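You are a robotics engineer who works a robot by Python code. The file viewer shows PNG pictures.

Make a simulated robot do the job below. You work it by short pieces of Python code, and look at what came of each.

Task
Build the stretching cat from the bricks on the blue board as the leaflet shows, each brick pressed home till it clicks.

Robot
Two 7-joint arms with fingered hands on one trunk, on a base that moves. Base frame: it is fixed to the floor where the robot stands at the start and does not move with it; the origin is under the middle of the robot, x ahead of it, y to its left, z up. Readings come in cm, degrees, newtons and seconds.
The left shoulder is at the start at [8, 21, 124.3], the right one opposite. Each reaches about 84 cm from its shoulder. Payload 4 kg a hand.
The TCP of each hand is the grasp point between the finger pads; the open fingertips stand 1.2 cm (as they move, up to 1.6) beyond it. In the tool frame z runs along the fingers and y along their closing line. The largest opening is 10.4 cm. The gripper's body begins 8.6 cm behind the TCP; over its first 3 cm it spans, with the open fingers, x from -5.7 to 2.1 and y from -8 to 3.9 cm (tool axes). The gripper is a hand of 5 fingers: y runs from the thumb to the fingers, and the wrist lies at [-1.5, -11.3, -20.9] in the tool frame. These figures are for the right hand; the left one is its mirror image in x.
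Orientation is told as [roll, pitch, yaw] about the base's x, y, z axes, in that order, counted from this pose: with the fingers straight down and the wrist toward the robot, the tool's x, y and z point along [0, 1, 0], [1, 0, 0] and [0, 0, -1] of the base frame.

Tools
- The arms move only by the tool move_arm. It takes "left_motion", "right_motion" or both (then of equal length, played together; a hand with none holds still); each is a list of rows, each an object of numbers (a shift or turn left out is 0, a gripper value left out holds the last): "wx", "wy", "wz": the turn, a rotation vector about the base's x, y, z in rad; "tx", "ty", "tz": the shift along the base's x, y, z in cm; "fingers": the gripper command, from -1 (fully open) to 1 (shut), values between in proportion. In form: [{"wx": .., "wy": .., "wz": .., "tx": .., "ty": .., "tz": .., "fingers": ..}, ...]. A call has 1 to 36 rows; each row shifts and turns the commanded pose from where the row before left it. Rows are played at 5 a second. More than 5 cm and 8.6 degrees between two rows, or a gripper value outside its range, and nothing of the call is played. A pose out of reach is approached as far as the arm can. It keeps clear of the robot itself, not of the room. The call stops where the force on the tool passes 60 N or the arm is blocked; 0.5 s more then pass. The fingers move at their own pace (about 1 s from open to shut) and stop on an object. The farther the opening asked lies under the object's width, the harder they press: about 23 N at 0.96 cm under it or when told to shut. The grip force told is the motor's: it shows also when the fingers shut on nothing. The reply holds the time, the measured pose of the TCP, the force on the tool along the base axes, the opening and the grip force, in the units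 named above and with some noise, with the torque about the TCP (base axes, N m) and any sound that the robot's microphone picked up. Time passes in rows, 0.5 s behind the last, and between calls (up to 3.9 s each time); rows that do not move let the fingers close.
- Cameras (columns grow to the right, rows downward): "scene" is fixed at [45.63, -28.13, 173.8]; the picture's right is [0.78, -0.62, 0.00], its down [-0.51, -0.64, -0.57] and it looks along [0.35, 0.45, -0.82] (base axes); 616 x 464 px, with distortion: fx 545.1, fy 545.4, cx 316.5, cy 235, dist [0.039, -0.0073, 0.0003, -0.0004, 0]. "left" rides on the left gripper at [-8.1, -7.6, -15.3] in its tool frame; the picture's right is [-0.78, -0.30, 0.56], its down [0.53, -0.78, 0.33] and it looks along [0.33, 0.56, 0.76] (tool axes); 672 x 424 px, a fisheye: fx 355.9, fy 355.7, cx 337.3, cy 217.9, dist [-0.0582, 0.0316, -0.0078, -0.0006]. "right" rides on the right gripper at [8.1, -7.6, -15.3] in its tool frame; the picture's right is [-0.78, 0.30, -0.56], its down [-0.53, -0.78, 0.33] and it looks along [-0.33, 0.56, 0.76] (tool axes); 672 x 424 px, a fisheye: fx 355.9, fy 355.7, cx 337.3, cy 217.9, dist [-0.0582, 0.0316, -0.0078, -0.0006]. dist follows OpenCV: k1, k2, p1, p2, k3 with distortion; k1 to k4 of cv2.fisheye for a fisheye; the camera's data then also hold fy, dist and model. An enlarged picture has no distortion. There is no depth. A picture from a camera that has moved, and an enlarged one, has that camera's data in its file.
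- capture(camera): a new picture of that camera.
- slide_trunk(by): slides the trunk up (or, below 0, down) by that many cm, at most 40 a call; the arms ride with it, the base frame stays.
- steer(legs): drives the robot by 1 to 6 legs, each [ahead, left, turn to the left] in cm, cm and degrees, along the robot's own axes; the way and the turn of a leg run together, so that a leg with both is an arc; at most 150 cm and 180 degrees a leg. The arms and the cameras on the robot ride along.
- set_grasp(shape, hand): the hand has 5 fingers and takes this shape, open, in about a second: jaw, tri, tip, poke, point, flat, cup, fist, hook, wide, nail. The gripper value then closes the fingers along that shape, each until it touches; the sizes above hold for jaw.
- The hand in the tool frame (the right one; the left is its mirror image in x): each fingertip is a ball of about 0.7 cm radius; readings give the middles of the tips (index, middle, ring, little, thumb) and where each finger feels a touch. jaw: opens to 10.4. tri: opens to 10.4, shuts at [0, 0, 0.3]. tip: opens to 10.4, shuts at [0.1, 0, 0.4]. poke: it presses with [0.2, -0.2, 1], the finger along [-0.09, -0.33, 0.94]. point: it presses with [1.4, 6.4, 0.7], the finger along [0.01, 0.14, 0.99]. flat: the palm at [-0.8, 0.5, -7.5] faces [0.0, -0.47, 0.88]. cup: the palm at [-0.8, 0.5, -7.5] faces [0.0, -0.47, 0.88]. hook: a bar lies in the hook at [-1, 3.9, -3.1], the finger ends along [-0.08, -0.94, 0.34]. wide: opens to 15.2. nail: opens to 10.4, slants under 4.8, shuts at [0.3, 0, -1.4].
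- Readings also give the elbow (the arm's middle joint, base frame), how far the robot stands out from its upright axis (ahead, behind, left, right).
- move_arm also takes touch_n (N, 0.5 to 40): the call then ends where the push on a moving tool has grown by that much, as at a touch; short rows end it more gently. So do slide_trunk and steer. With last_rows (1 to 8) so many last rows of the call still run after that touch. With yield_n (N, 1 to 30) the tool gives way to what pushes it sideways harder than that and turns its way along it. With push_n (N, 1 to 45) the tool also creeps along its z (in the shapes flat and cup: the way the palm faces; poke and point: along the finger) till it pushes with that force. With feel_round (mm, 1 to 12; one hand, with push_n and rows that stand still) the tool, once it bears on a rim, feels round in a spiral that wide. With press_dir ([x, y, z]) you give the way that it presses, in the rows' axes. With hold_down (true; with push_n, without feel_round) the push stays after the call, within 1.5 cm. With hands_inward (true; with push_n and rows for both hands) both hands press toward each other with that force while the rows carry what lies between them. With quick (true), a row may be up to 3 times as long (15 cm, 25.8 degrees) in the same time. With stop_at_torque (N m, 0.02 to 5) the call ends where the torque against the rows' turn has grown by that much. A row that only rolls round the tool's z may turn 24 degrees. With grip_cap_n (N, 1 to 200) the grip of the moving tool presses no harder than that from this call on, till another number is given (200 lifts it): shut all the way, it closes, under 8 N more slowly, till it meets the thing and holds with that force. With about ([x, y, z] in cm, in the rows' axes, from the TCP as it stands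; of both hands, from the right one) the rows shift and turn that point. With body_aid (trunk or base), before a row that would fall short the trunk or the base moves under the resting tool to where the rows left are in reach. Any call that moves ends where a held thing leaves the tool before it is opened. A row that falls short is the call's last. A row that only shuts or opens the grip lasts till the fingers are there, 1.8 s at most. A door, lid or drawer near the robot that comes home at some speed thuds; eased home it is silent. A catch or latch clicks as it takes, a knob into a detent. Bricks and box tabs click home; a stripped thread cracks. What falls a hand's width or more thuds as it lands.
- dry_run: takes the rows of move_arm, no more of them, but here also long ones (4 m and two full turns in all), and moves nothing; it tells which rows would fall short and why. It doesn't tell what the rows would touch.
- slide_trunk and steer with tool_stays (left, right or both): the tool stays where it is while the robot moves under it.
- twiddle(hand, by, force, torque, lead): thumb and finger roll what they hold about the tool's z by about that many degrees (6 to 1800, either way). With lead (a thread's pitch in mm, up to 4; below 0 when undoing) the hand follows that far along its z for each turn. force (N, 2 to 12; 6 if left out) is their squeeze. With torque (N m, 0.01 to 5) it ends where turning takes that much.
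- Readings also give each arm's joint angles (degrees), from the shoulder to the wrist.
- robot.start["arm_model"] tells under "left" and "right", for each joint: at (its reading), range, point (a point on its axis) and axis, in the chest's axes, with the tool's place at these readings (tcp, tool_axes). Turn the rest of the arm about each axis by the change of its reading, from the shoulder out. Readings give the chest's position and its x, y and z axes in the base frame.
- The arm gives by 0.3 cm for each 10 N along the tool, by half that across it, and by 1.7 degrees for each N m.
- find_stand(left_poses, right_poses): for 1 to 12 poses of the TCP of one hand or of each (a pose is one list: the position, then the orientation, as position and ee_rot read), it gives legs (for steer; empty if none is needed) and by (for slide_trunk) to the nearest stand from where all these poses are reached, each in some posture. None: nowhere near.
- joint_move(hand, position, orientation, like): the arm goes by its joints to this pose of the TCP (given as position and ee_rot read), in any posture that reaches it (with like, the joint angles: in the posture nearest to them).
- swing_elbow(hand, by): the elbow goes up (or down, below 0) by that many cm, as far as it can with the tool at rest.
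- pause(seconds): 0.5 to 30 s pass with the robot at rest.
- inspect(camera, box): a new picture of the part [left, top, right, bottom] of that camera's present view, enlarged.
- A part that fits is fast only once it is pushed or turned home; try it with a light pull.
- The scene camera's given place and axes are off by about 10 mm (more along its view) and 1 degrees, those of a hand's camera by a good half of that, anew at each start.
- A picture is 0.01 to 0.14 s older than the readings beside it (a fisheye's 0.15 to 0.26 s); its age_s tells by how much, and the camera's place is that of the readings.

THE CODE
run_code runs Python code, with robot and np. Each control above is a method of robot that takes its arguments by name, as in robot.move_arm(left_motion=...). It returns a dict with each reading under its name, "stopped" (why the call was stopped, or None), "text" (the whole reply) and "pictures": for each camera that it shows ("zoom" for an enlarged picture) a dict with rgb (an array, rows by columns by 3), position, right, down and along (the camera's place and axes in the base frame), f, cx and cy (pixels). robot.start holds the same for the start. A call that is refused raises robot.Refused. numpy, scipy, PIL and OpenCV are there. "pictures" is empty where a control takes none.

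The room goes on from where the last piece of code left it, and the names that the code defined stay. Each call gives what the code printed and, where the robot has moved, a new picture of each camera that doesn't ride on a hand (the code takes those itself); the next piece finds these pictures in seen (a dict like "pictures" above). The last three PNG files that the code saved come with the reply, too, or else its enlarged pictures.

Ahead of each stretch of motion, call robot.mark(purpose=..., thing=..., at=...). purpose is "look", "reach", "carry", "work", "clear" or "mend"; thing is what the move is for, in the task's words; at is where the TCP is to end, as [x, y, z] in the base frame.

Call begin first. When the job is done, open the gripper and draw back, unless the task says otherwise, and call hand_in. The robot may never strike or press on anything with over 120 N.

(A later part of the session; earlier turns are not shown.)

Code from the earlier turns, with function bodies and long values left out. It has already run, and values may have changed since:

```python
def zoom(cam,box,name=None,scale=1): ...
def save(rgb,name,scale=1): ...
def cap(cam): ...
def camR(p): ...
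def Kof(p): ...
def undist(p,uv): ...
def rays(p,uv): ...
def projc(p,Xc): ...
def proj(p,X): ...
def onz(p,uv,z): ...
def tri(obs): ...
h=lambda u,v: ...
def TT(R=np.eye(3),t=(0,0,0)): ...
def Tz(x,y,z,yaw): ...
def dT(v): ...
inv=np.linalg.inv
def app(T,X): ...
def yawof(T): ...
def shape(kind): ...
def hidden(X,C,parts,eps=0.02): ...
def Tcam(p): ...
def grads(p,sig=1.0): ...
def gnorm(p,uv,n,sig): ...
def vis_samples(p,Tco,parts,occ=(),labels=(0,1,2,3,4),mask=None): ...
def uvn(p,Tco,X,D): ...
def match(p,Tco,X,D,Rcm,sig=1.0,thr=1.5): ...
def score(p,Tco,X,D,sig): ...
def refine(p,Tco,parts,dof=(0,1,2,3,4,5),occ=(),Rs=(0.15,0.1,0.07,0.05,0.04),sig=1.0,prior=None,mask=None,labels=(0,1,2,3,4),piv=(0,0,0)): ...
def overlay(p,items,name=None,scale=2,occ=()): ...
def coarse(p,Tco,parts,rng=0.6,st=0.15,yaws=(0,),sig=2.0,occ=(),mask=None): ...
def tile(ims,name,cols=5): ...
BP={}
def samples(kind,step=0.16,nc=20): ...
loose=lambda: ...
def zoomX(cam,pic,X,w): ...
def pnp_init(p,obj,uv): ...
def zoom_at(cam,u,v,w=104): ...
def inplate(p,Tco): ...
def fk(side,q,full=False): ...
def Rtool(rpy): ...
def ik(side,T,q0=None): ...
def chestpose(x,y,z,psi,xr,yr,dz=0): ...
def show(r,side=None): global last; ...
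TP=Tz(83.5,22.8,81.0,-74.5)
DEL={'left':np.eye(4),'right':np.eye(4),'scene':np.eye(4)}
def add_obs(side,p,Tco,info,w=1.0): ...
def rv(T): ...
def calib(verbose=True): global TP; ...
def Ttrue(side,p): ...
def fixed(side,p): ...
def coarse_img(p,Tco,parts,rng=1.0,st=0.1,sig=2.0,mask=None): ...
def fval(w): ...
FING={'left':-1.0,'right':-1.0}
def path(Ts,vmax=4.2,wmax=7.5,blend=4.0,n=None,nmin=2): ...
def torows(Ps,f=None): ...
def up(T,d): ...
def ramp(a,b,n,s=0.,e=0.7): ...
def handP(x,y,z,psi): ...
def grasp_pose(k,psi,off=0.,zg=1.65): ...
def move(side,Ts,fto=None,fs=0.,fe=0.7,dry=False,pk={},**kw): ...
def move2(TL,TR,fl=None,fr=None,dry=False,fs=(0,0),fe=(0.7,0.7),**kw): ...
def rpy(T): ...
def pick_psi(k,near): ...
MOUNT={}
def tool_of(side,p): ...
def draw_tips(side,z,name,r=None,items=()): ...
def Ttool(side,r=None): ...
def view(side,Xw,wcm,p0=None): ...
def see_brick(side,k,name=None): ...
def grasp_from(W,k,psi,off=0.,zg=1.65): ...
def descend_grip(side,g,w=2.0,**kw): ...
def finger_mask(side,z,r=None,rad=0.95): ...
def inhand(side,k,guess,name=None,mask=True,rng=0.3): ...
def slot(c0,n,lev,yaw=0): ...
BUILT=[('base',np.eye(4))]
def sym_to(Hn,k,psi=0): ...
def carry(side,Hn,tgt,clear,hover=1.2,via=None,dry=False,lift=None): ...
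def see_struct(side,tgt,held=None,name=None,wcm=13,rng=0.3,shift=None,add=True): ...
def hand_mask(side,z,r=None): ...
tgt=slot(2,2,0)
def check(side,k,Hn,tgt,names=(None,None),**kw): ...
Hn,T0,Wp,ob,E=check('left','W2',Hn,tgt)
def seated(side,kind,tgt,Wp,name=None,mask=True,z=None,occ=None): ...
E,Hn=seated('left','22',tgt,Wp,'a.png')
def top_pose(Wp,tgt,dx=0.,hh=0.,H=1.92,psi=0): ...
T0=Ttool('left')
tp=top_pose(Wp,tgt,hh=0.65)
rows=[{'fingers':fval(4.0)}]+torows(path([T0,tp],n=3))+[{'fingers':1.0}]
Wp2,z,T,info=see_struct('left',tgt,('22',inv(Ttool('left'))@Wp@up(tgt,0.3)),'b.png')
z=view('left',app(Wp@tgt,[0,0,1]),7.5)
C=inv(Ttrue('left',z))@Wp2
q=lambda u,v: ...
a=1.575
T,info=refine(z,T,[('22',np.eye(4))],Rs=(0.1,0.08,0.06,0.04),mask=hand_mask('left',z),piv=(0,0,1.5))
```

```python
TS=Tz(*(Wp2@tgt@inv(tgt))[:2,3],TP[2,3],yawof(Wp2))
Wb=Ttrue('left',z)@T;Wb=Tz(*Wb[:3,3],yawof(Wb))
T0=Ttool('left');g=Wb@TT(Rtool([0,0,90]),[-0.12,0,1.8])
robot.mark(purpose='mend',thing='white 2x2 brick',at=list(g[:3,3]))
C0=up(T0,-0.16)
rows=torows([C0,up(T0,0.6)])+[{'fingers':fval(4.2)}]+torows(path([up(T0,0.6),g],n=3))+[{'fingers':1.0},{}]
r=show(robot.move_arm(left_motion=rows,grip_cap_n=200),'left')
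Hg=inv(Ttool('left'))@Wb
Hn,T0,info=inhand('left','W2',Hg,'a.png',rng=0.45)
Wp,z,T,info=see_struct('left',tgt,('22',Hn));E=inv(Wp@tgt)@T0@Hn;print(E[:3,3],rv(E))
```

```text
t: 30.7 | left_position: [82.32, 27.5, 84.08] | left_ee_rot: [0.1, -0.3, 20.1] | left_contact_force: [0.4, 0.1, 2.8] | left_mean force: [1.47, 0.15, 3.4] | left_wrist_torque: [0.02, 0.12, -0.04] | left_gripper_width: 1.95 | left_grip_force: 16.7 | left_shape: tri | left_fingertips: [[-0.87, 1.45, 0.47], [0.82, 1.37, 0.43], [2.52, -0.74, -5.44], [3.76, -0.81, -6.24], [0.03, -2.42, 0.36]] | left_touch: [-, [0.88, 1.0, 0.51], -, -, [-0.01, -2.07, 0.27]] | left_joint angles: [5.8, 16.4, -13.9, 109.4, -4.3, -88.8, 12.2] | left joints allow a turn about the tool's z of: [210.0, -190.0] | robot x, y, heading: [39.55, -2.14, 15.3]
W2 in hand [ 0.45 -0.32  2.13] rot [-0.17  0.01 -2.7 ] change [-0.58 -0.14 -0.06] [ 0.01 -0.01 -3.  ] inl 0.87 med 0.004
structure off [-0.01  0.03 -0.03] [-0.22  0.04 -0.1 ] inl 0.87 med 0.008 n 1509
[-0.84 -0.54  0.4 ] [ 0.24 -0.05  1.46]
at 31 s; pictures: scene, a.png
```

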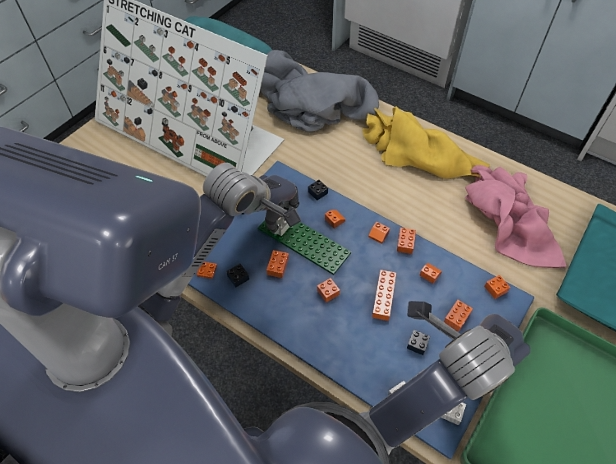

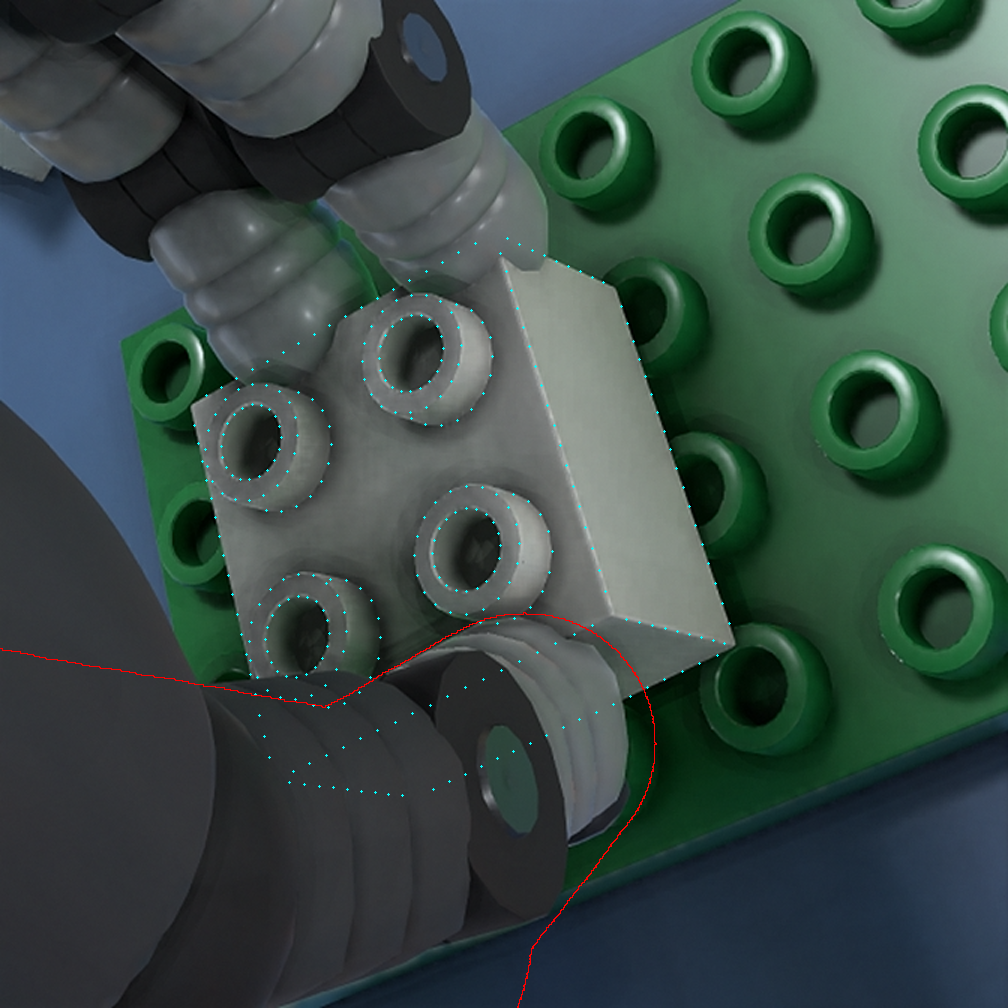

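```python
goal=up(Wp@tgt@inv(Hn),0.85)
robot.mark(purpose='mend',thing='white 2x2 brick',at=list((Wp@tgt@inv(Hn))[:3,3]))
C0=up(T0,-0.25)
rows=torows([C0,up(T0,0.7),up(goal,0.3),goal])+[{},{}]
r=show(robot.move_arm(left_motion=rows),'left')
Hn,T0,info=inhand('left','W2',Hn,'a.png',rng=0.45)
Wp,z,T,info=see_struct('left',tgt,('22',Hn));E=inv(Wp@tgt)@T0@Hn;print(E[:3,3],rv(E))
```

```text
t: 32.0 | left_position: [82.91, 26.76, 84.33] | left_ee_rot: [0.2, 0.2, 18.9] | left_contact_force: [0.5, -0.4, -0.1] | left_mean force: [-0.08, 0.25, -0.2] | left_wrist_torque: [0.0, 0.01, 0.01] | left_gripper_width: 1.39 | left_grip_force: 22.9 | left_shape: tri | left_fingertips: [[-0.73, 1.34, 0.42], [0.88, 1.45, 0.37], [2.48, -0.67, -6.52], [3.51, -0.67, -6.97], [0.1, -1.84, 0.32]] | left_touch: [[-0.76, 1.39, 0.38], [0.87, 1.38, 0.64], -, -, [0.11, -1.72, 0.31]] | left_joint angles: [4.9, 18.1, -14.4, 108.2, -3.7, -89.8, 12.4] | left joints allow a turn about the tool's z of: [210.0, -180.0] | robot x, y, heading: [39.55, -2.14, 15.3]
W2 in hand [ 0.5  -0.38  1.89] rot [-2.66  0.25 -1.81] change [-0.05 -0.07  0.24] [-2.49  0.18  0.89] inl 0.88 med 0.003
structure off [-0.04  0.09  0.06] [-0.12  0.02  0.01] inl 0.86 med 0.008 n 1455
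[ 0.02 -0.17  0.9 ] [-2.84  0.18  1.  ]
at 32 s; pictures: scene, a.png
```

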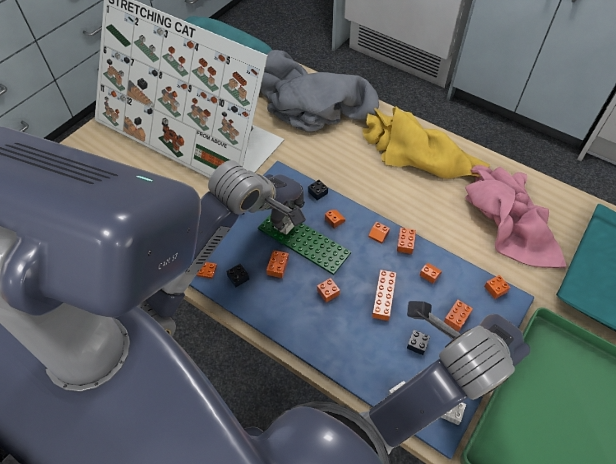

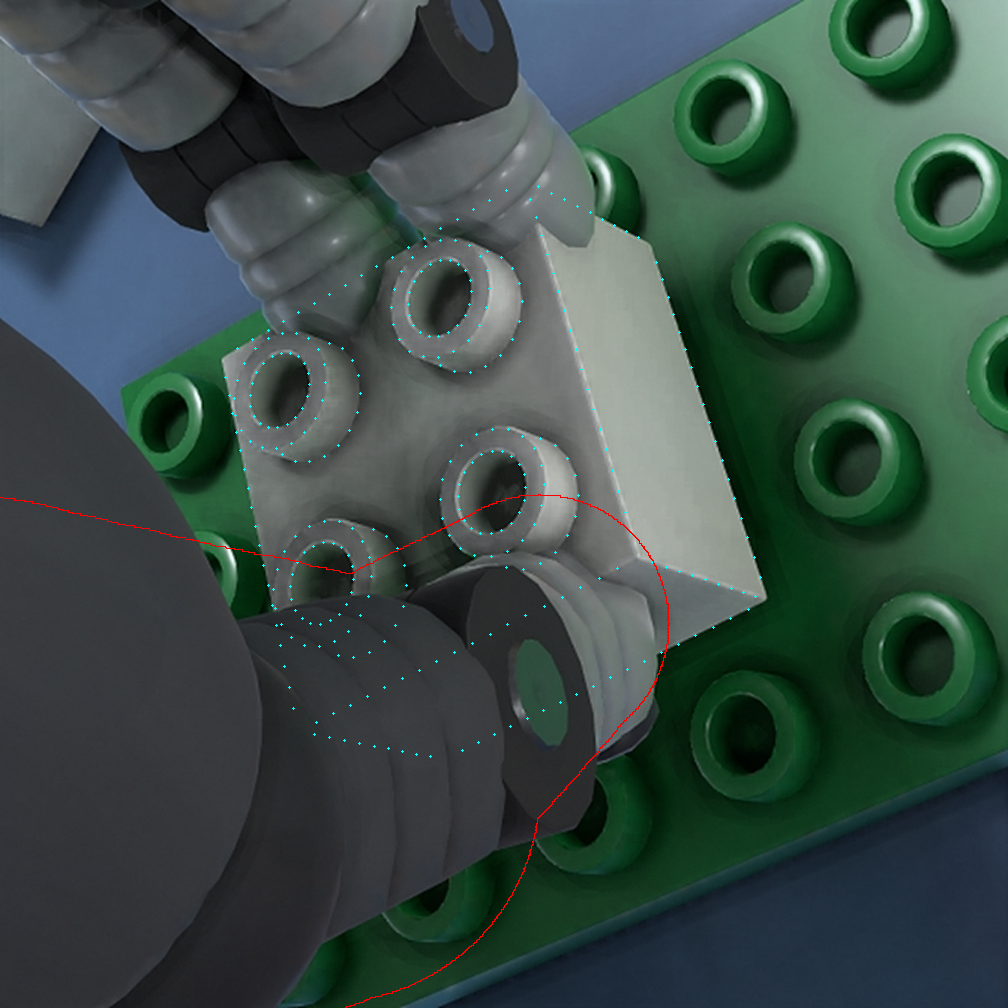

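```python
goal=up(Wp@tgt@inv(Hn),0.52)
r=show(robot.move_arm(left_motion=torows(path([T0,goal],n=2))+[{},{}]),'left')
Hn,T0,Wp,ob,E=check('left','W2',Hn,tgt)
```

```text
t: 33.1 | left_position: [82.96, 26.9, 84.13] | left_ee_rot: [-0.2, -2.7, 17.9] | left_contact_force: [0.4, 0.7, -0.2] | left_mean force: [0.21, 0.04, 0.0] | left_wrist_torque: [0.04, -0.01, 0.05] | left_gripper_width: 1.39 | left_grip_force: 23.1 | left_shape: tri | left_fingertips: [[-0.73, 1.34, 0.42], [0.88, 1.45, 0.37], [2.57, -0.39, -6.59], [3.66, -0.56, -7.02], [0.1, -1.84, 0.32]] | left_touch: [[-0.8, 1.33, 0.39], [0.8, 1.38, 0.58], -, -, [0.09, -1.79, 0.33]] | left_joint angles: [5.3, 15.2, -14.5, 109.7, -4.0, -85.4, 11.4] | left joints allow a turn about the tool's z of: [210.0, -190.0] | robot x, y, heading: [39.55, -2.14, 15.3]
W2 in hand [ 0.51 -0.37  1.9 ] rot [-2.65  0.25 -1.8 ] change [-0.01  0.01 -0.01] [0.02 0.   0.01] inl 0.88 med 0.004
structure off [ 0.    0.05 -0.  ] [ 0.09 -0.36 -0.11] inl 0.87 med 0.008 n 1419
>> brick vs slot [-0.02 -0.07  0.54] [-0.13  0.45  0.16]
at 33 s; pictures: scene, 137_zoom.png, 139_zoom.png
```

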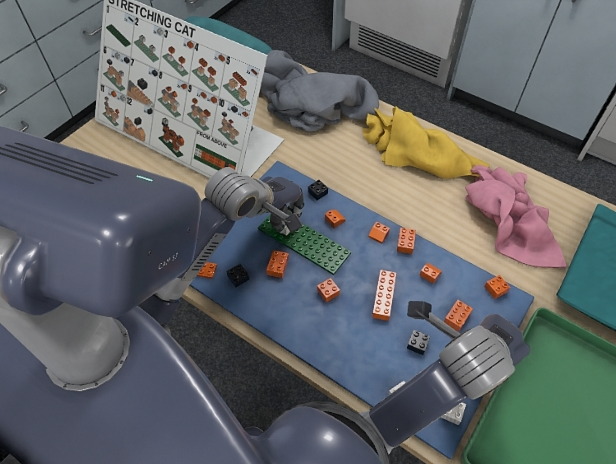

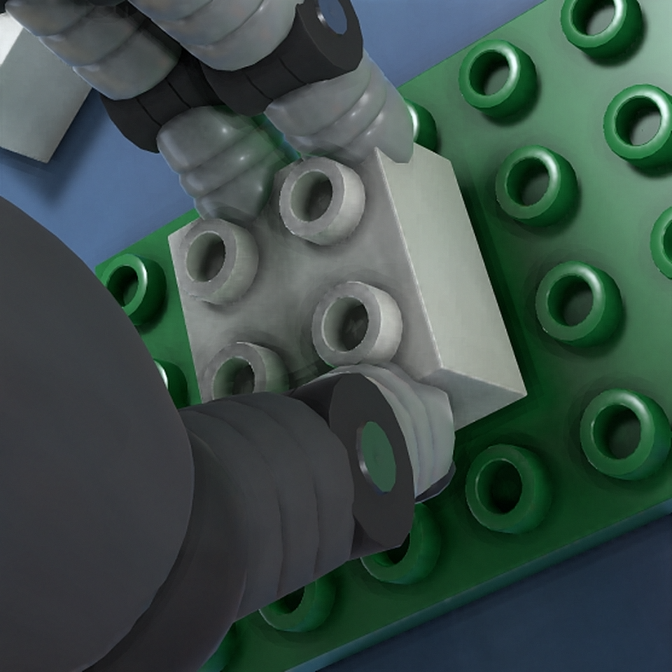

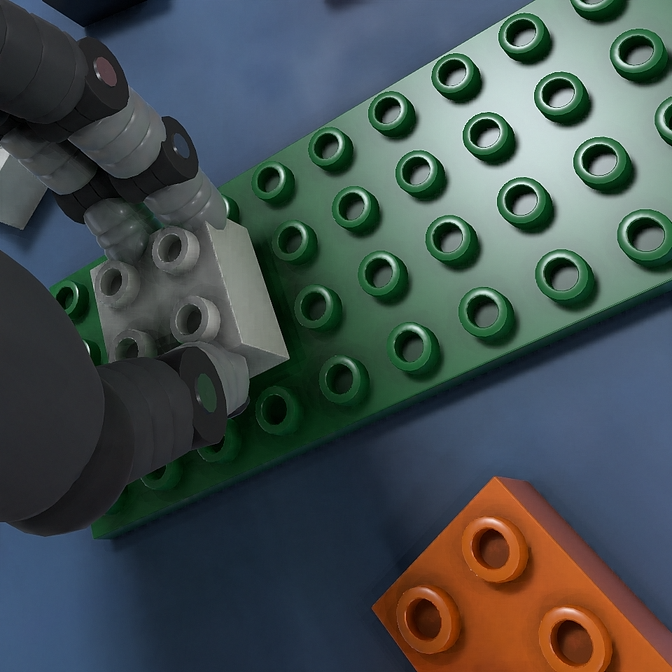

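```python
def vec(d): return dict(tx=float(d[0]),ty=float(d[1]),tz=float(d[2]))
robot.mark(purpose='work',thing='white 2x2 brick',at=list((Wp@tgt@inv(Hn))[:3,3]))
c=Wp[:3,:3]@np.array([-E[0,3],-E[1,3],0]);c[2]=-0.25
r=show(robot.move_arm(left_motion=[vec(c),{'tz':-0.5},{'tz':-0.5}]),'left');print(r['stopped'])
Wp,z,T,info=see_struct('left',tgt,('22',Hn));E,H2=seated('left','22',tgt,Wp,'a.png');print(H2[:3,3])
```

```text
t: 34.1 | left_position: [83.04, 26.87, 83.2] | left_ee_rot: [-0.2, -2.9, 18.2] | left_contact_force: [1.0, 1.2, 5.7] | left_wrist_torque: [-0.01, 0.17, 0.01] | left_gripper_width: 1.24 | left_grip_force: 22.7 | left_shape: tri | left_fingertips: [[-1.0, 1.47, 0.5], [0.69, 1.52, 0.35], [2.57, -0.39, -6.59], [3.66, -0.56, -7.02], [0.1, -1.84, 0.32]] | left_touch: [[-0.99, 1.34, 0.53], [0.68, 1.38, 0.59], -, -, [0.06, -1.78, 0.18]] | left_joint angles: [5.4, 14.2, -14.4, 108.8, -4.2, -83.3, 11.5] | left joints allow a turn about the tool's z of: [210.0, -190.0] | robot x, y, heading: [39.55, -2.14, 15.3]
None
structure off [-0.12  0.38 -0.01] [-0.25  0.06 -0.18] inl 0.87 med 0.008 n 1412
>> seated? [-0.02  0.02  0.25] [-0.11  1.64 -0.35] inl 0.89 med 0.003
[ 0.51 -0.36  1.42]
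at 34 s; pictures: scene, a.png
```

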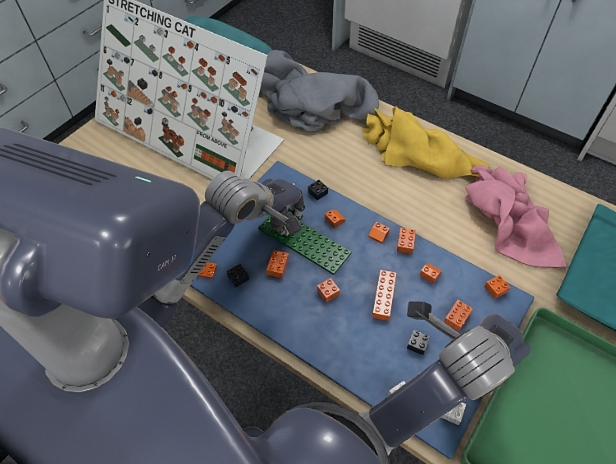

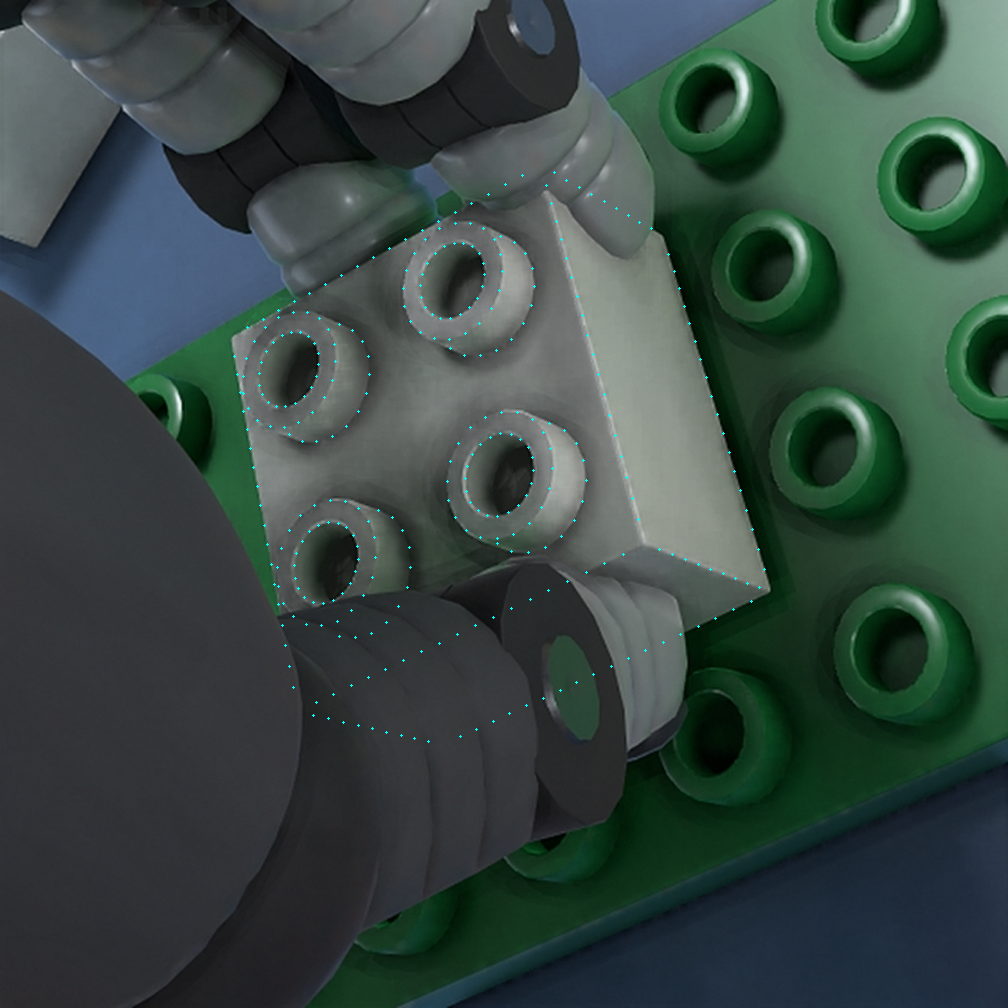

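```python
T0=Ttool('left');tp=top_pose(Wp,tgt,hh=0.8)
C0=up(T0,-0.45)
rows=[{'fingers':fval(4.2)}]+torows(path([C0,up(T0,1.6),tp],n=4,blend=1.0))+[{}]
r=show(robot.move_arm(left_motion=rows),'left')
Wp,z,T,info=see_struct('left',tgt,('22',inv(Ttool('left'))@Wp@up(tgt,0.3)));E,H2=seated('left','22',tgt,Wp,'a.png');print(H2[:3,3])
```

```text
t: 37.1 | left_position: [82.62, 27.24, 85.6] | left_ee_rot: [0.5, 0.5, 15.7] | left_contact_force: [-0.3, -0.5, 0.1] | left_wrist_torque: [0.05, -0.03, 0.01] | left_gripper_width: 4.21 | left_grip_force: 0.1 | left_shape: tri | left_fingertips: [[-0.89, 2.88, 0.37], [0.94, 2.79, 0.36], [2.43, -0.72, -5.53], [3.68, -0.76, -6.19], [0.06, -2.92, 0.35]] | left_joint angles: [6.1, 19.7, -13.5, 109.6, -0.8, -92.5, 7.9] | left joints allow a turn about the tool's z of: [210.0, -190.0] | robot x, y, heading: [39.55, -2.14, 15.3]
structure off [-0.17  0.   -0.1 ] [-0.2  -0.49 -0.4 ] inl 0.23 med 0.024 n 1603
>> seated? [0.07 0.21 0.57] [ 1.95  0.68 -3.88] inl 0.49 med 0.014
[-0.12  0.06  3.65]
at 37 s; pictures: scene, a.png
```

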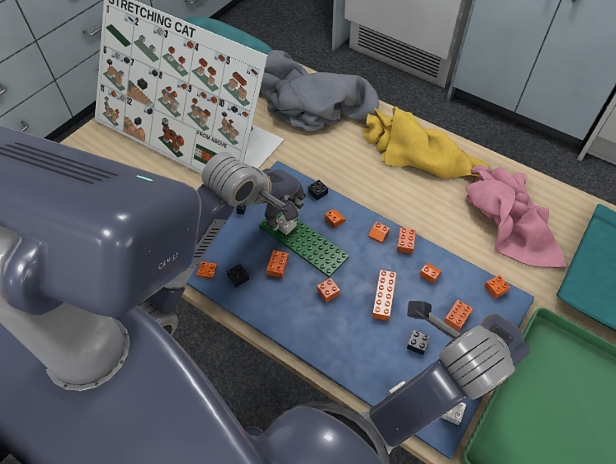

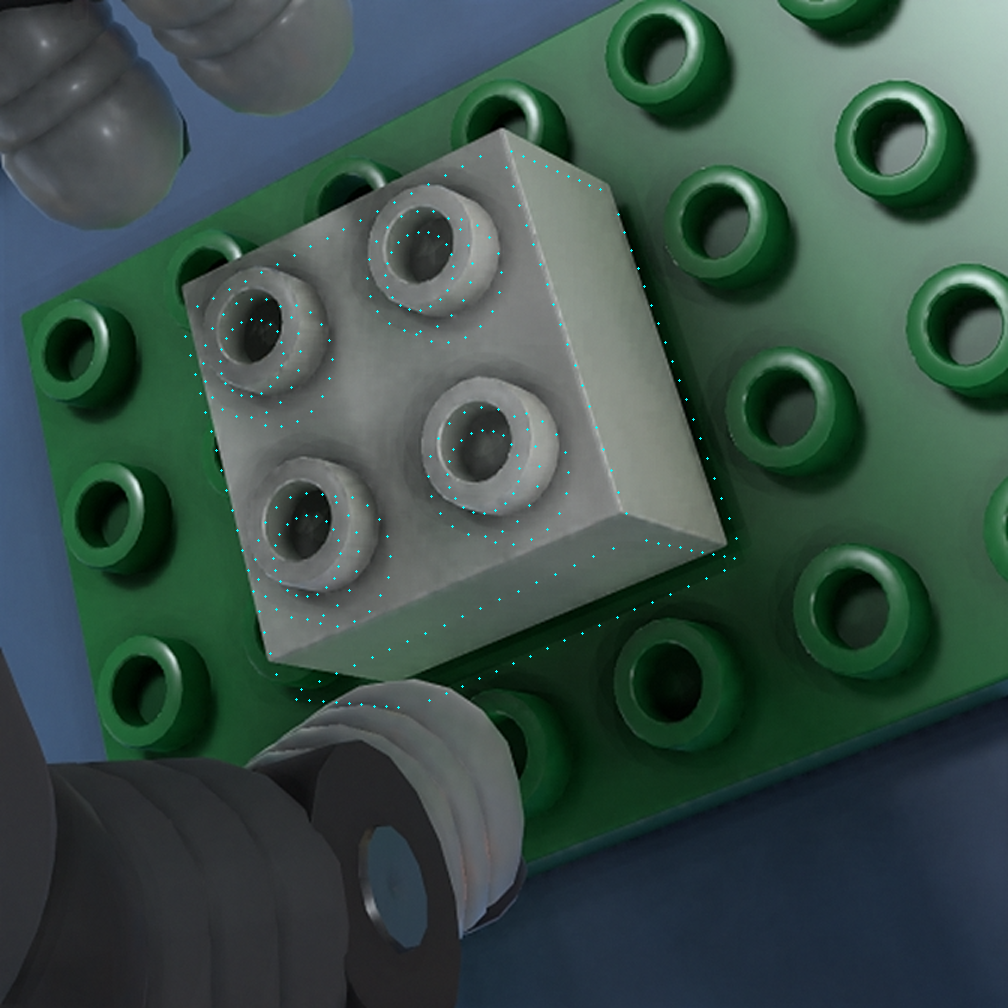

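```python
def track_scene(name=None,rng=1.0,yaws=np.arange(-8,8.1,1.0),parts=None):
    """pose of the plate with what is built on it, from the scene camera"""
    global TS
    parts=parts or BUILT
    z=view('scene',app(TS,[0,0,3]),26);C=inv(Ttrue('scene',z))
    T,s=coarse(z,C@TS,parts,rng=rng,st=0.1,yaws=yaws,sig=1.5)
    T,info=refine(z,T,parts,dof=(0,1,5),Rs=(0.15,0.1,0.07,0.05))
    W=inv(C)@T;E=inv(TS)@W;E0=inv(TP)@W;print('plate moved',E[:2,3],'%.1f'%yawof(E),'| from start',E0[:2,3],'%.1f'%yawof(E0),'inl %.2f'%info['inl'])
    if name: overlay(z,[(T,parts)],name,2)
    TS=Tz(*W[:2,3],TP[2,3],yawof(W));return z
calib(3)
TS=Tz(*TS[:2,3],TP[2,3],yawof(TS))
track_scene('b.png')
Wp,z,T,info=see_struct('left',tgt,('22',inv(Ttool('left'))@TS@up(tgt,0.3)))
def find_on(side,kind,tgt,Wp,name=None,rng=0.7,yaws=np.arange(-8,8.1,2),hs=(0,0.15,0.3,0.43),mask=False):
    z=view(side,app(Wp@tgt,[0,0,1]),7.5 if kind!='26' else 13);parts=[(kind,np.eye(4))];m=hand_mask(side,z) if mask else None
    C=inv(Ttrue(side,z))@Wp;best=(-1,None);oc=[(k,inv(tgt)@T) for k,T in BUILT if not np.allclose(T,tgt)]
    for hh in hs:
        T,s=coarse(z,C@up(tgt,hh),parts,rng=rng,st=0.06,sig=2.5,mask=m,yaws=yaws,occ=oc)
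        if s>best[0]: best=(s,T)
    T,info=refine(z,best[1],parts,Rs=(0.12,0.1,0.08,0.06,0.04,0.03),prior=[.3,.3,.3,5,5,5],mask=m,piv=(0,0,1.5),occ=oc)
    E=inv(C@tgt)@T;print('>> brick on slot',E[:3,3],rv(E),'inl %.2f med %.3f'%(info['inl'],info['med']))
    if name: overlay(z,[(T,parts)],name,1.5,occ=oc)
    return E
E=find_on('left','22',tgt,Wp,'a.png')
```

```text
TP [ 84.13  22.64  80.99 -74.64] sd [0.13 0.12 0.26 0.12]
dL [ 0.05 -0.46 -0.17  0.06  0.44 -0.1 ] dR [-0.35 -0.62  0.29 -0.35  0.12 -0.38] dS [ 0.13 -0.2   0.11  0.25  0.48 -0.1 ]
   right [ 0.03 -0.03  0.11  0.02  0.03  0.02]
   left [-0.   -0.05  0.   -0.03  0.    0.06]
   left [-0.05  0.07 -0.03 -0.15  0.06  0.02]
plate moved [-0.07  0.08] -5.3 | from start [-0.09 -0.23] -4.6 inl 0.74
structure off [-0.1  -0.01 -0.01] [0.01 0.08 0.03] inl 0.87 med 0.008 n 1645
>> brick on slot [-0.01 -0.01  0.29] [ 0.1   1.74 -0.17] inl 0.96 med 0.003
at 37 s; pictures: b.png, a.png
```

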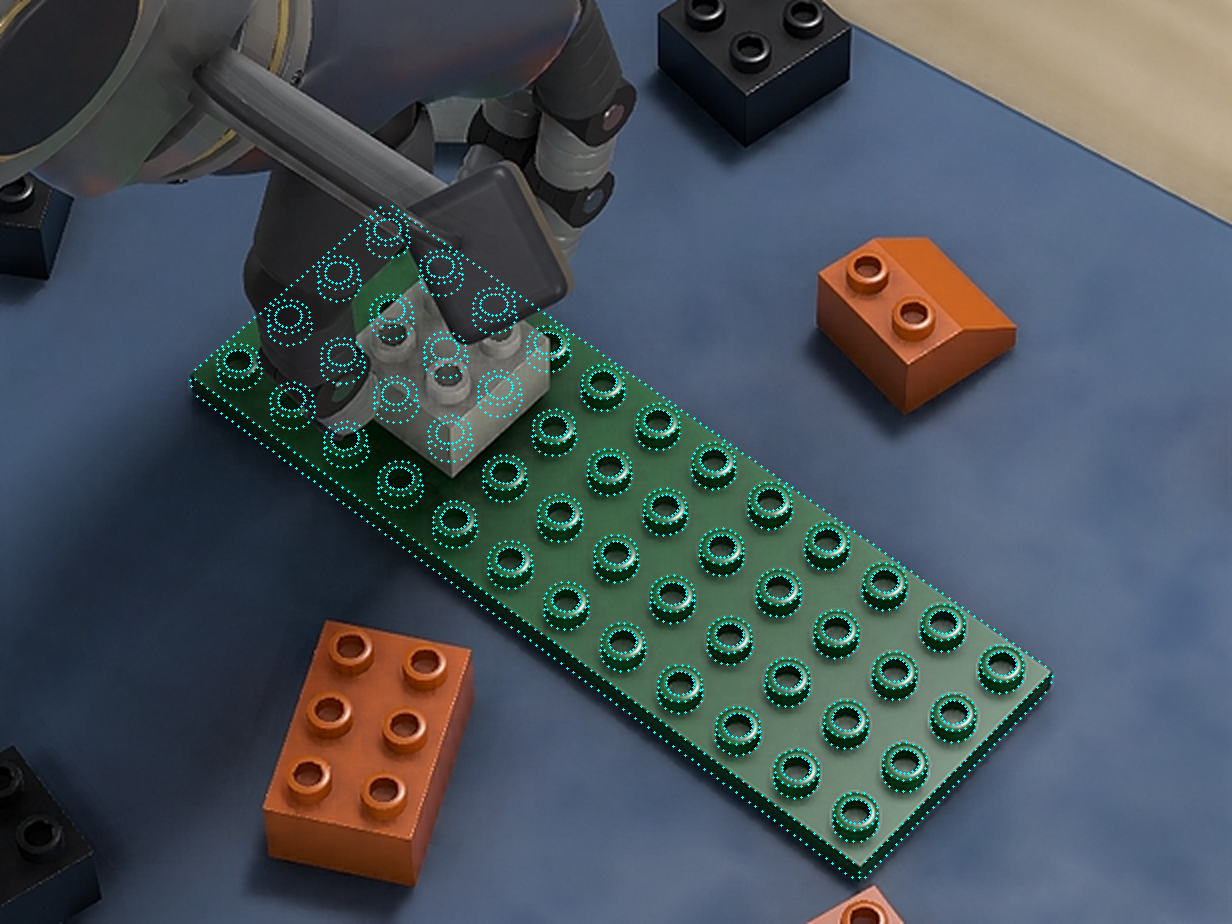

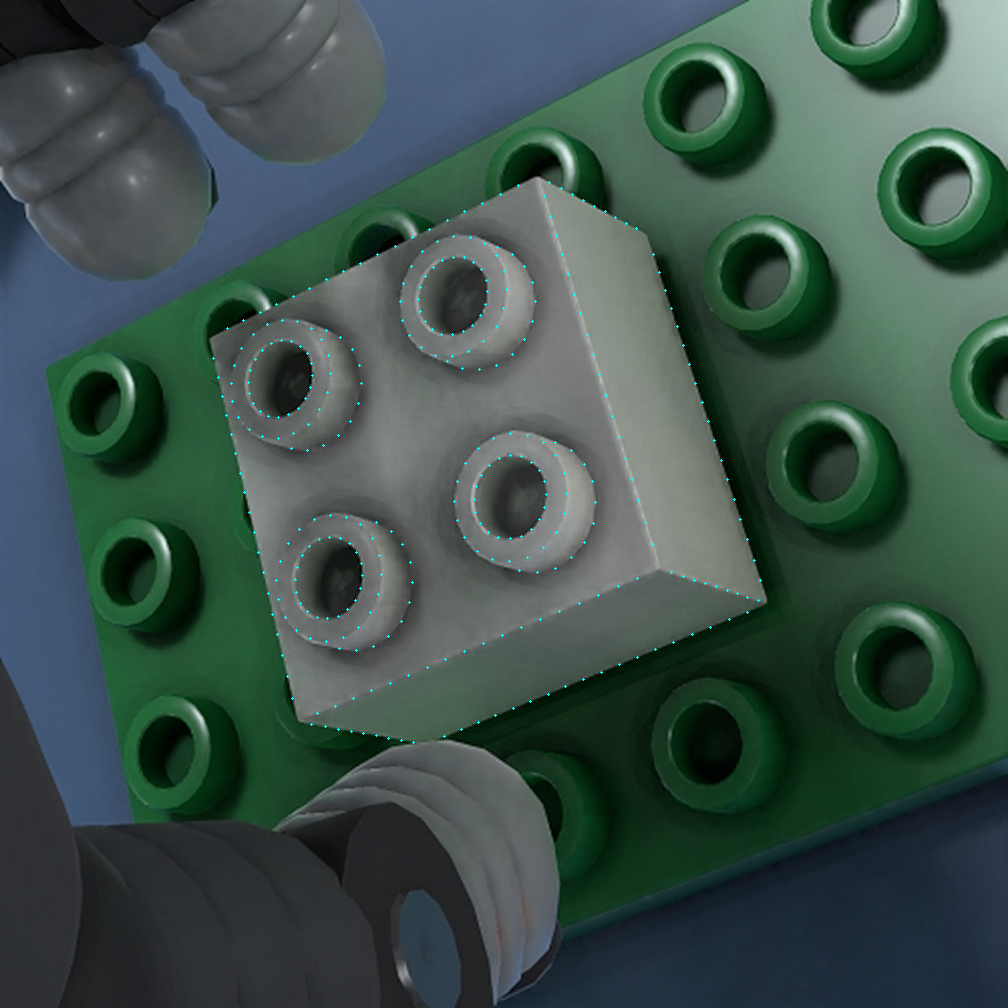

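```python
T0=Ttool('left');tp=top_pose(Wp,tgt,hh=0.0);hh=T0[2,3]-tp[2,3];print(hh)
robot.mark(purpose='work',thing='white 2x2 brick',at=list(tp[:3,3]))
rows=torows([T0,up(tp,hh+0.1)],[1.0])+[{'fingers':1.0}]
r=show(robot.move_arm(left_motion=rows),'left')
r=show(robot.move_arm(left_motion=[{}]*6,push_n=20),'left');print(r['stopped'])
Wp,z,T,info=see_struct('left',tgt,('22',inv(Ttool('left'))@TS@up(tgt,0.3)))
E=find_on('left','22',tgt,Wp,'a.png',mask=True,rng=0.2,yaws=(0,))
```

```text
0.6985331441075857
t: 38.0 | left_position: [82.84, 27.36, 85.81] | left_ee_rot: [0.0, 0.0, 10.9] | left_contact_force: [0.7, -0.2, 0.6] | left_wrist_torque: [0.0, 0.0, 0.01] | left_gripper_width: 2.35 | left_grip_force: 0.1 | left_shape: tri | left_fingertips: [[-0.95, 1.68, 0.36], [0.84, 1.6, 0.47], [2.43, -0.72, -5.53], [3.68, -0.76, -6.19], [0.02, -2.14, 0.26]] | left_joint angles: [7.7, 20.3, -12.7, 109.0, 3.8, -91.6, 2.5] | left joints allow a turn about the tool's z of: [200.0, -190.0] | robot x, y, heading: [39.55, -2.14, 15.3]
t: 39.9 | left_position: [83.05, 27.28, 84.19] | left_ee_rot: [-0.4, -0.6, 10.8] | left_contact_force: [4.8, -3.2, 12.5] | left_mean force: [0.65, -0.42, 8.65] | left_wrist_torque: [-0.13, 0.01, 0.03] | left_gripper_width: 0.0 | left_grip_force: 23.0 | left_shape: tri | left_fingertips: [[-0.42, -0.71, -0.13], [0.94, -1.02, -0.43], [2.56, -0.6, -6.2], [3.63, -0.72, -6.85], [0.17, 1.18, -0.5]] | left_touch: [[-0.51, -0.54, 0.24], -, -, -, -] | left_joint angles: [7.7, 17.8, -12.8, 107.7, 3.5, -87.4, 2.3] | left joints allow a turn about the tool's z of: [200.0, -190.0] | robot x, y, heading: [39.55, -2.14, 15.3] | heard: click
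None
structure off [ 0.08 -0.31 -0.05] [-0.12 -0.19  0.84] inl 0.87 med 0.008 n 1595
>> brick on slot [-0.   -0.01  0.02] [ 0.32  0.32 -0.03] inl 0.89 med 0.003
at 40 s; pictures: scene, a.png
```

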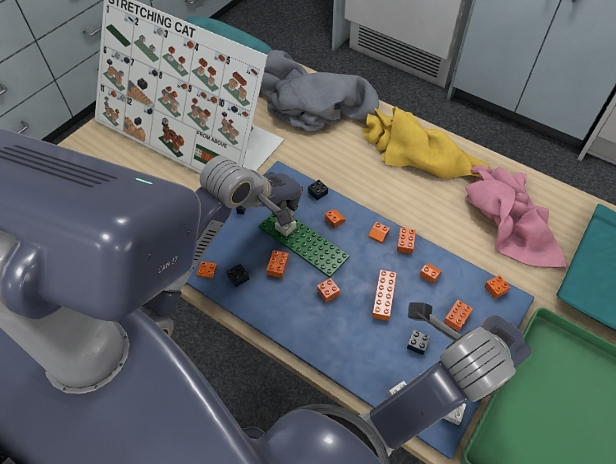

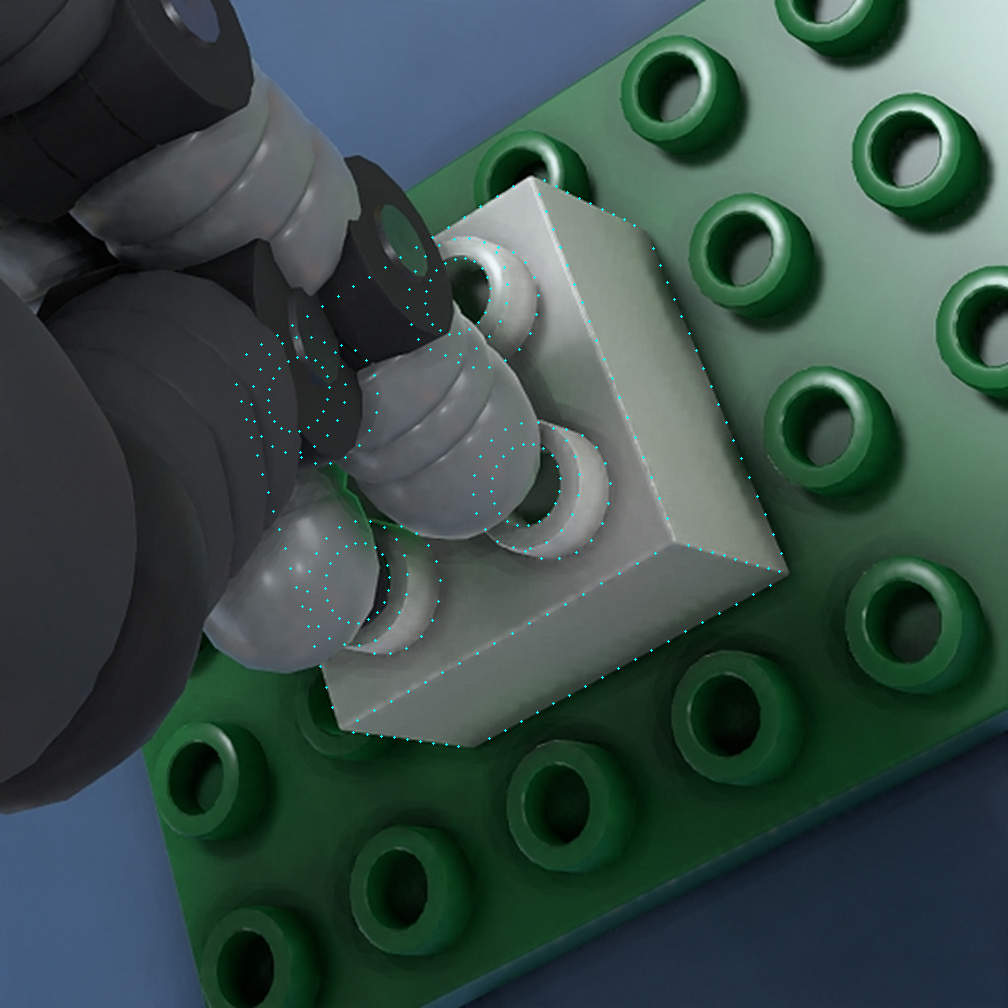

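```python
BUILT.append(('22',tgt));del BP['W2']
robot.mark(purpose='clear',thing='white 2x2 brick',at=list(Ttool('left')[:3,3]+[0,0,3]))
r=show(robot.move_arm(left_motion=[{'tz':1.2},{'tz':2.0,'fingers':fval(3)},{'tz':1.0}]),'left')
r=show(robot.set_grasp(shape='tip',hand='left'),'left');FING['left']=-1.0
track_scene()
g=grasp_pose('W1',pick_psi('W1',35))
robot.mark(purpose='reach',thing='white 2x2 brick',at=list(g[:3,3]))
print(move('left',[up(g,3.0)],fval(4.6),dry=True))
```

```text
t: 41.0 | left_position: [82.9, 27.59, 87.64] | left_ee_rot: [0.0, -0.1, 10.9] | left_contact_force: [-0.6, 0.0, 0.4] | left_wrist_torque: [0.0, 0.01, -0.04] | left_gripper_width: 1.14 | left_grip_force: 0.0 | left_shape: tri | left_fingertips: [[-0.58, -0.28, -0.46], [1.01, -0.23, -0.54], [2.46, -0.71, -5.56], [3.7, -0.84, -6.16], [-0.12, 1.02, -0.58]] | left_joint angles: [7.4, 22.9, -12.3, 110.0, 4.2, -95.3, 2.7] | left joints allow a turn about the tool's z of: [200.0, -190.0] | robot x, y, heading: [39.54, -2.14, 15.3]
t: 42.0 | left_position: [82.92, 27.6, 87.62] | left_ee_rot: [0.0, -0.1, 10.9] | left_contact_force: [-0.4, 0.6, -0.3] | left_wrist_torque: [0.02, 0.0, 0.02] | left_gripper_width: 0.32 | left_grip_force: 0.1 | left_shape: tip | left_fingertips: [[-0.44, -0.22, -0.04], [0.99, -0.23, -1.5], [2.46, -0.71, -5.56], [3.7, -0.84, -6.16], [0.2, 0.9, -0.41]] | left_joint angles: [7.4, 22.9, -12.3, 110.0, 4.2, -95.2, 2.7] | robot x, y, heading: [39.55, -2.14, 15.3]
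plate moved [ 0.09 -0.1 ] 0.8 | from start [-0.01 -0.34] -3.8 inl 0.89
every row is in reach
left fingertips at the last pose, as now bent (base frame): [[89.1, 33.9, 85.5], [87.9, 34.8, 87.1], [86.4, 35.4, 91.1], [85.4, 36.1, 91.8], [89.3, 35.3, 86.0]]
at 43 s; pictures: scene, 175_zoom.png
```

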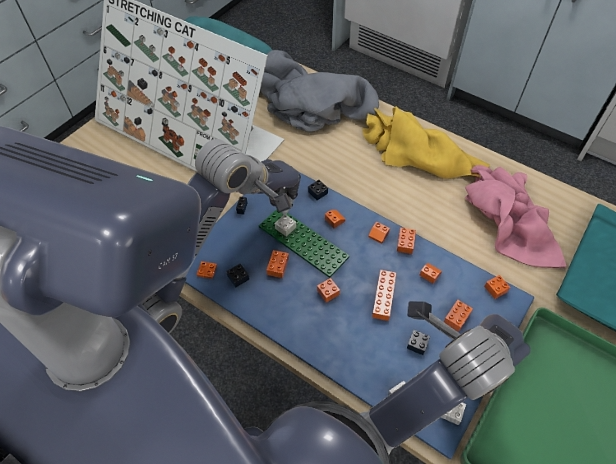

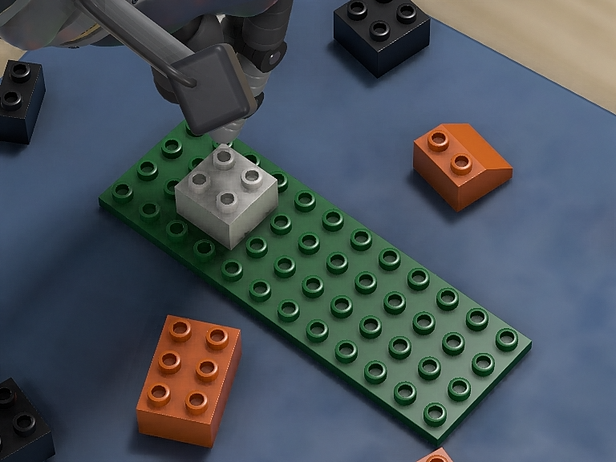

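```python
r=show(robot.pause(seconds=0.5),'left')
zoom_at('left',290,280,230);save(zoom_at('left',290,280,230)['rgb'],'a.png',1.5)
```

```text
t: 45.8 | left_position: [82.92, 27.6, 87.62] | left_ee_rot: [0.0, -0.1, 10.9] | left_contact_force: [-0.2, -0.1, 0.8] | left_mean force: [-0.12, 0.19, 0.03] | left_wrist_torque: [-0.01, -0.01, 0.0] | left_gripper_width: 0.39 | left_grip_force: 0.0 | left_shape: tip | left_fingertips: [[-0.44, -0.22, -0.04], [0.99, -0.23, -1.5], [2.46, -0.71, -5.56], [3.7, -0.84, -6.16], [0.16, 1.01, -0.5]] | left_joint angles: [7.4, 22.9, -12.3, 110.0, 4.2, -95.2, 2.7] | robot x, y, heading: [39.55, -2.14, 15.3]
at 47 s; pictures: scene, a.png
```

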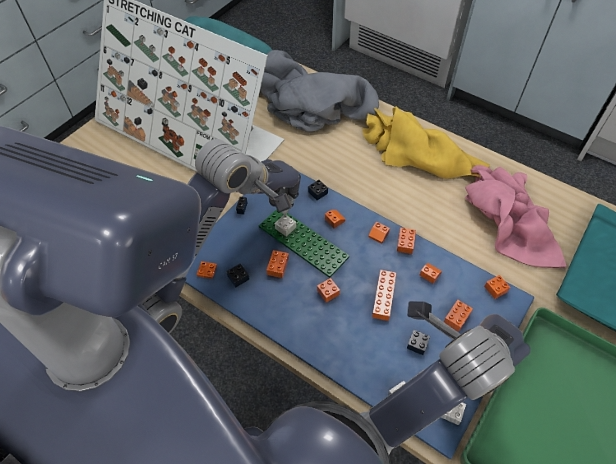

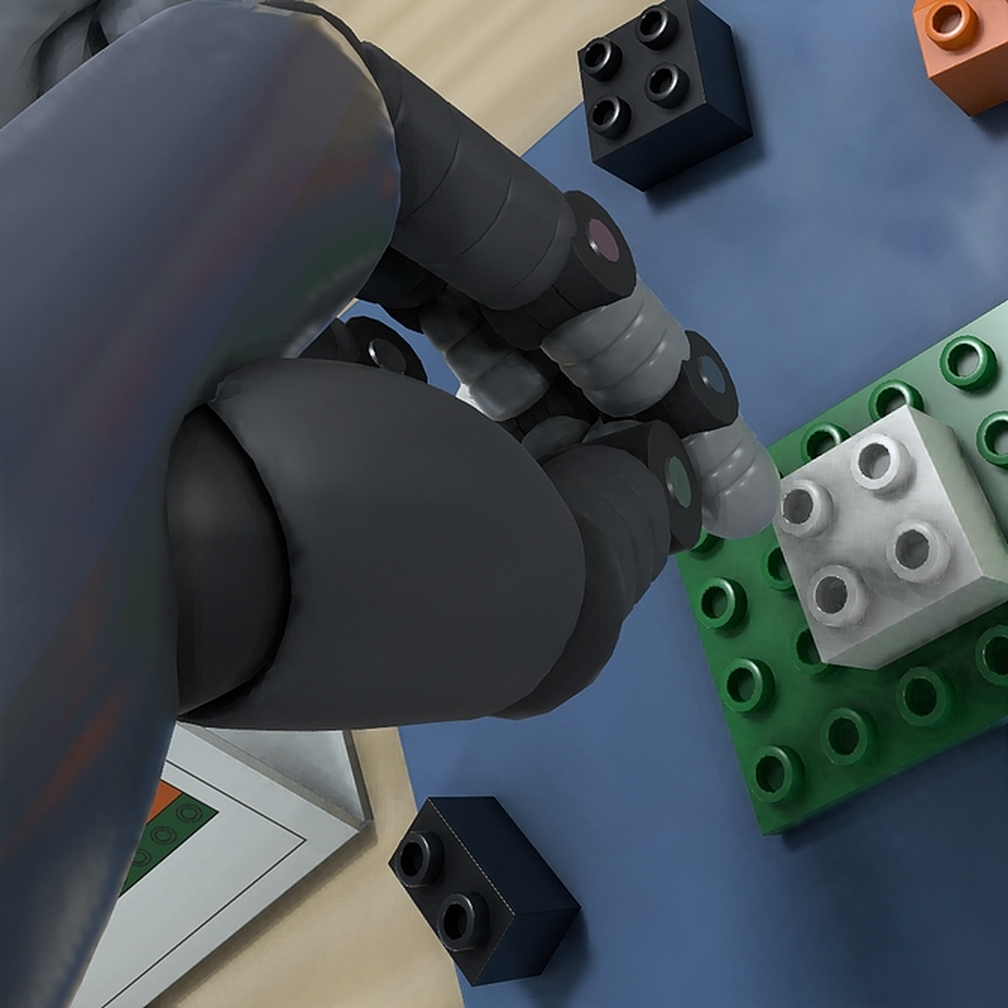

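```python
robot.mark(purpose='mend',thing='the crossed fingers',at=list(Ttool('left')[:3,3]))
r=show(robot.set_grasp(shape='flat',hand='left'),'left')
save(zoom_at('left',290,250,330)['rgb'],'a.png',1.5)
```

```text
t: 49.7 | left_position: [82.93, 27.6, 87.61] | left_ee_rot: [0.0, -0.1, 10.9] | left_contact_force: [-0.4, 0.2, 0.6] | left_wrist_torque: [-0.03, 0.01, 0.0] | left_gripper_width: 0.02 | left_grip_force: 0.1 | left_shape: flat | left_fingertips: [[-1.15, 9.2, -1.88], [1.15, 10.05, -1.27], [3.31, 9.45, -2.03], [5.53, 6.66, -2.78], [-4.69, 5.12, -4.45]] | left_joint angles: [7.4, 22.9, -12.2, 110.0, 4.2, -95.2, 2.7] | robot x, y, heading: [39.55, -2.14, 15.3]
at 50 s; pictures: scene, a.png
```

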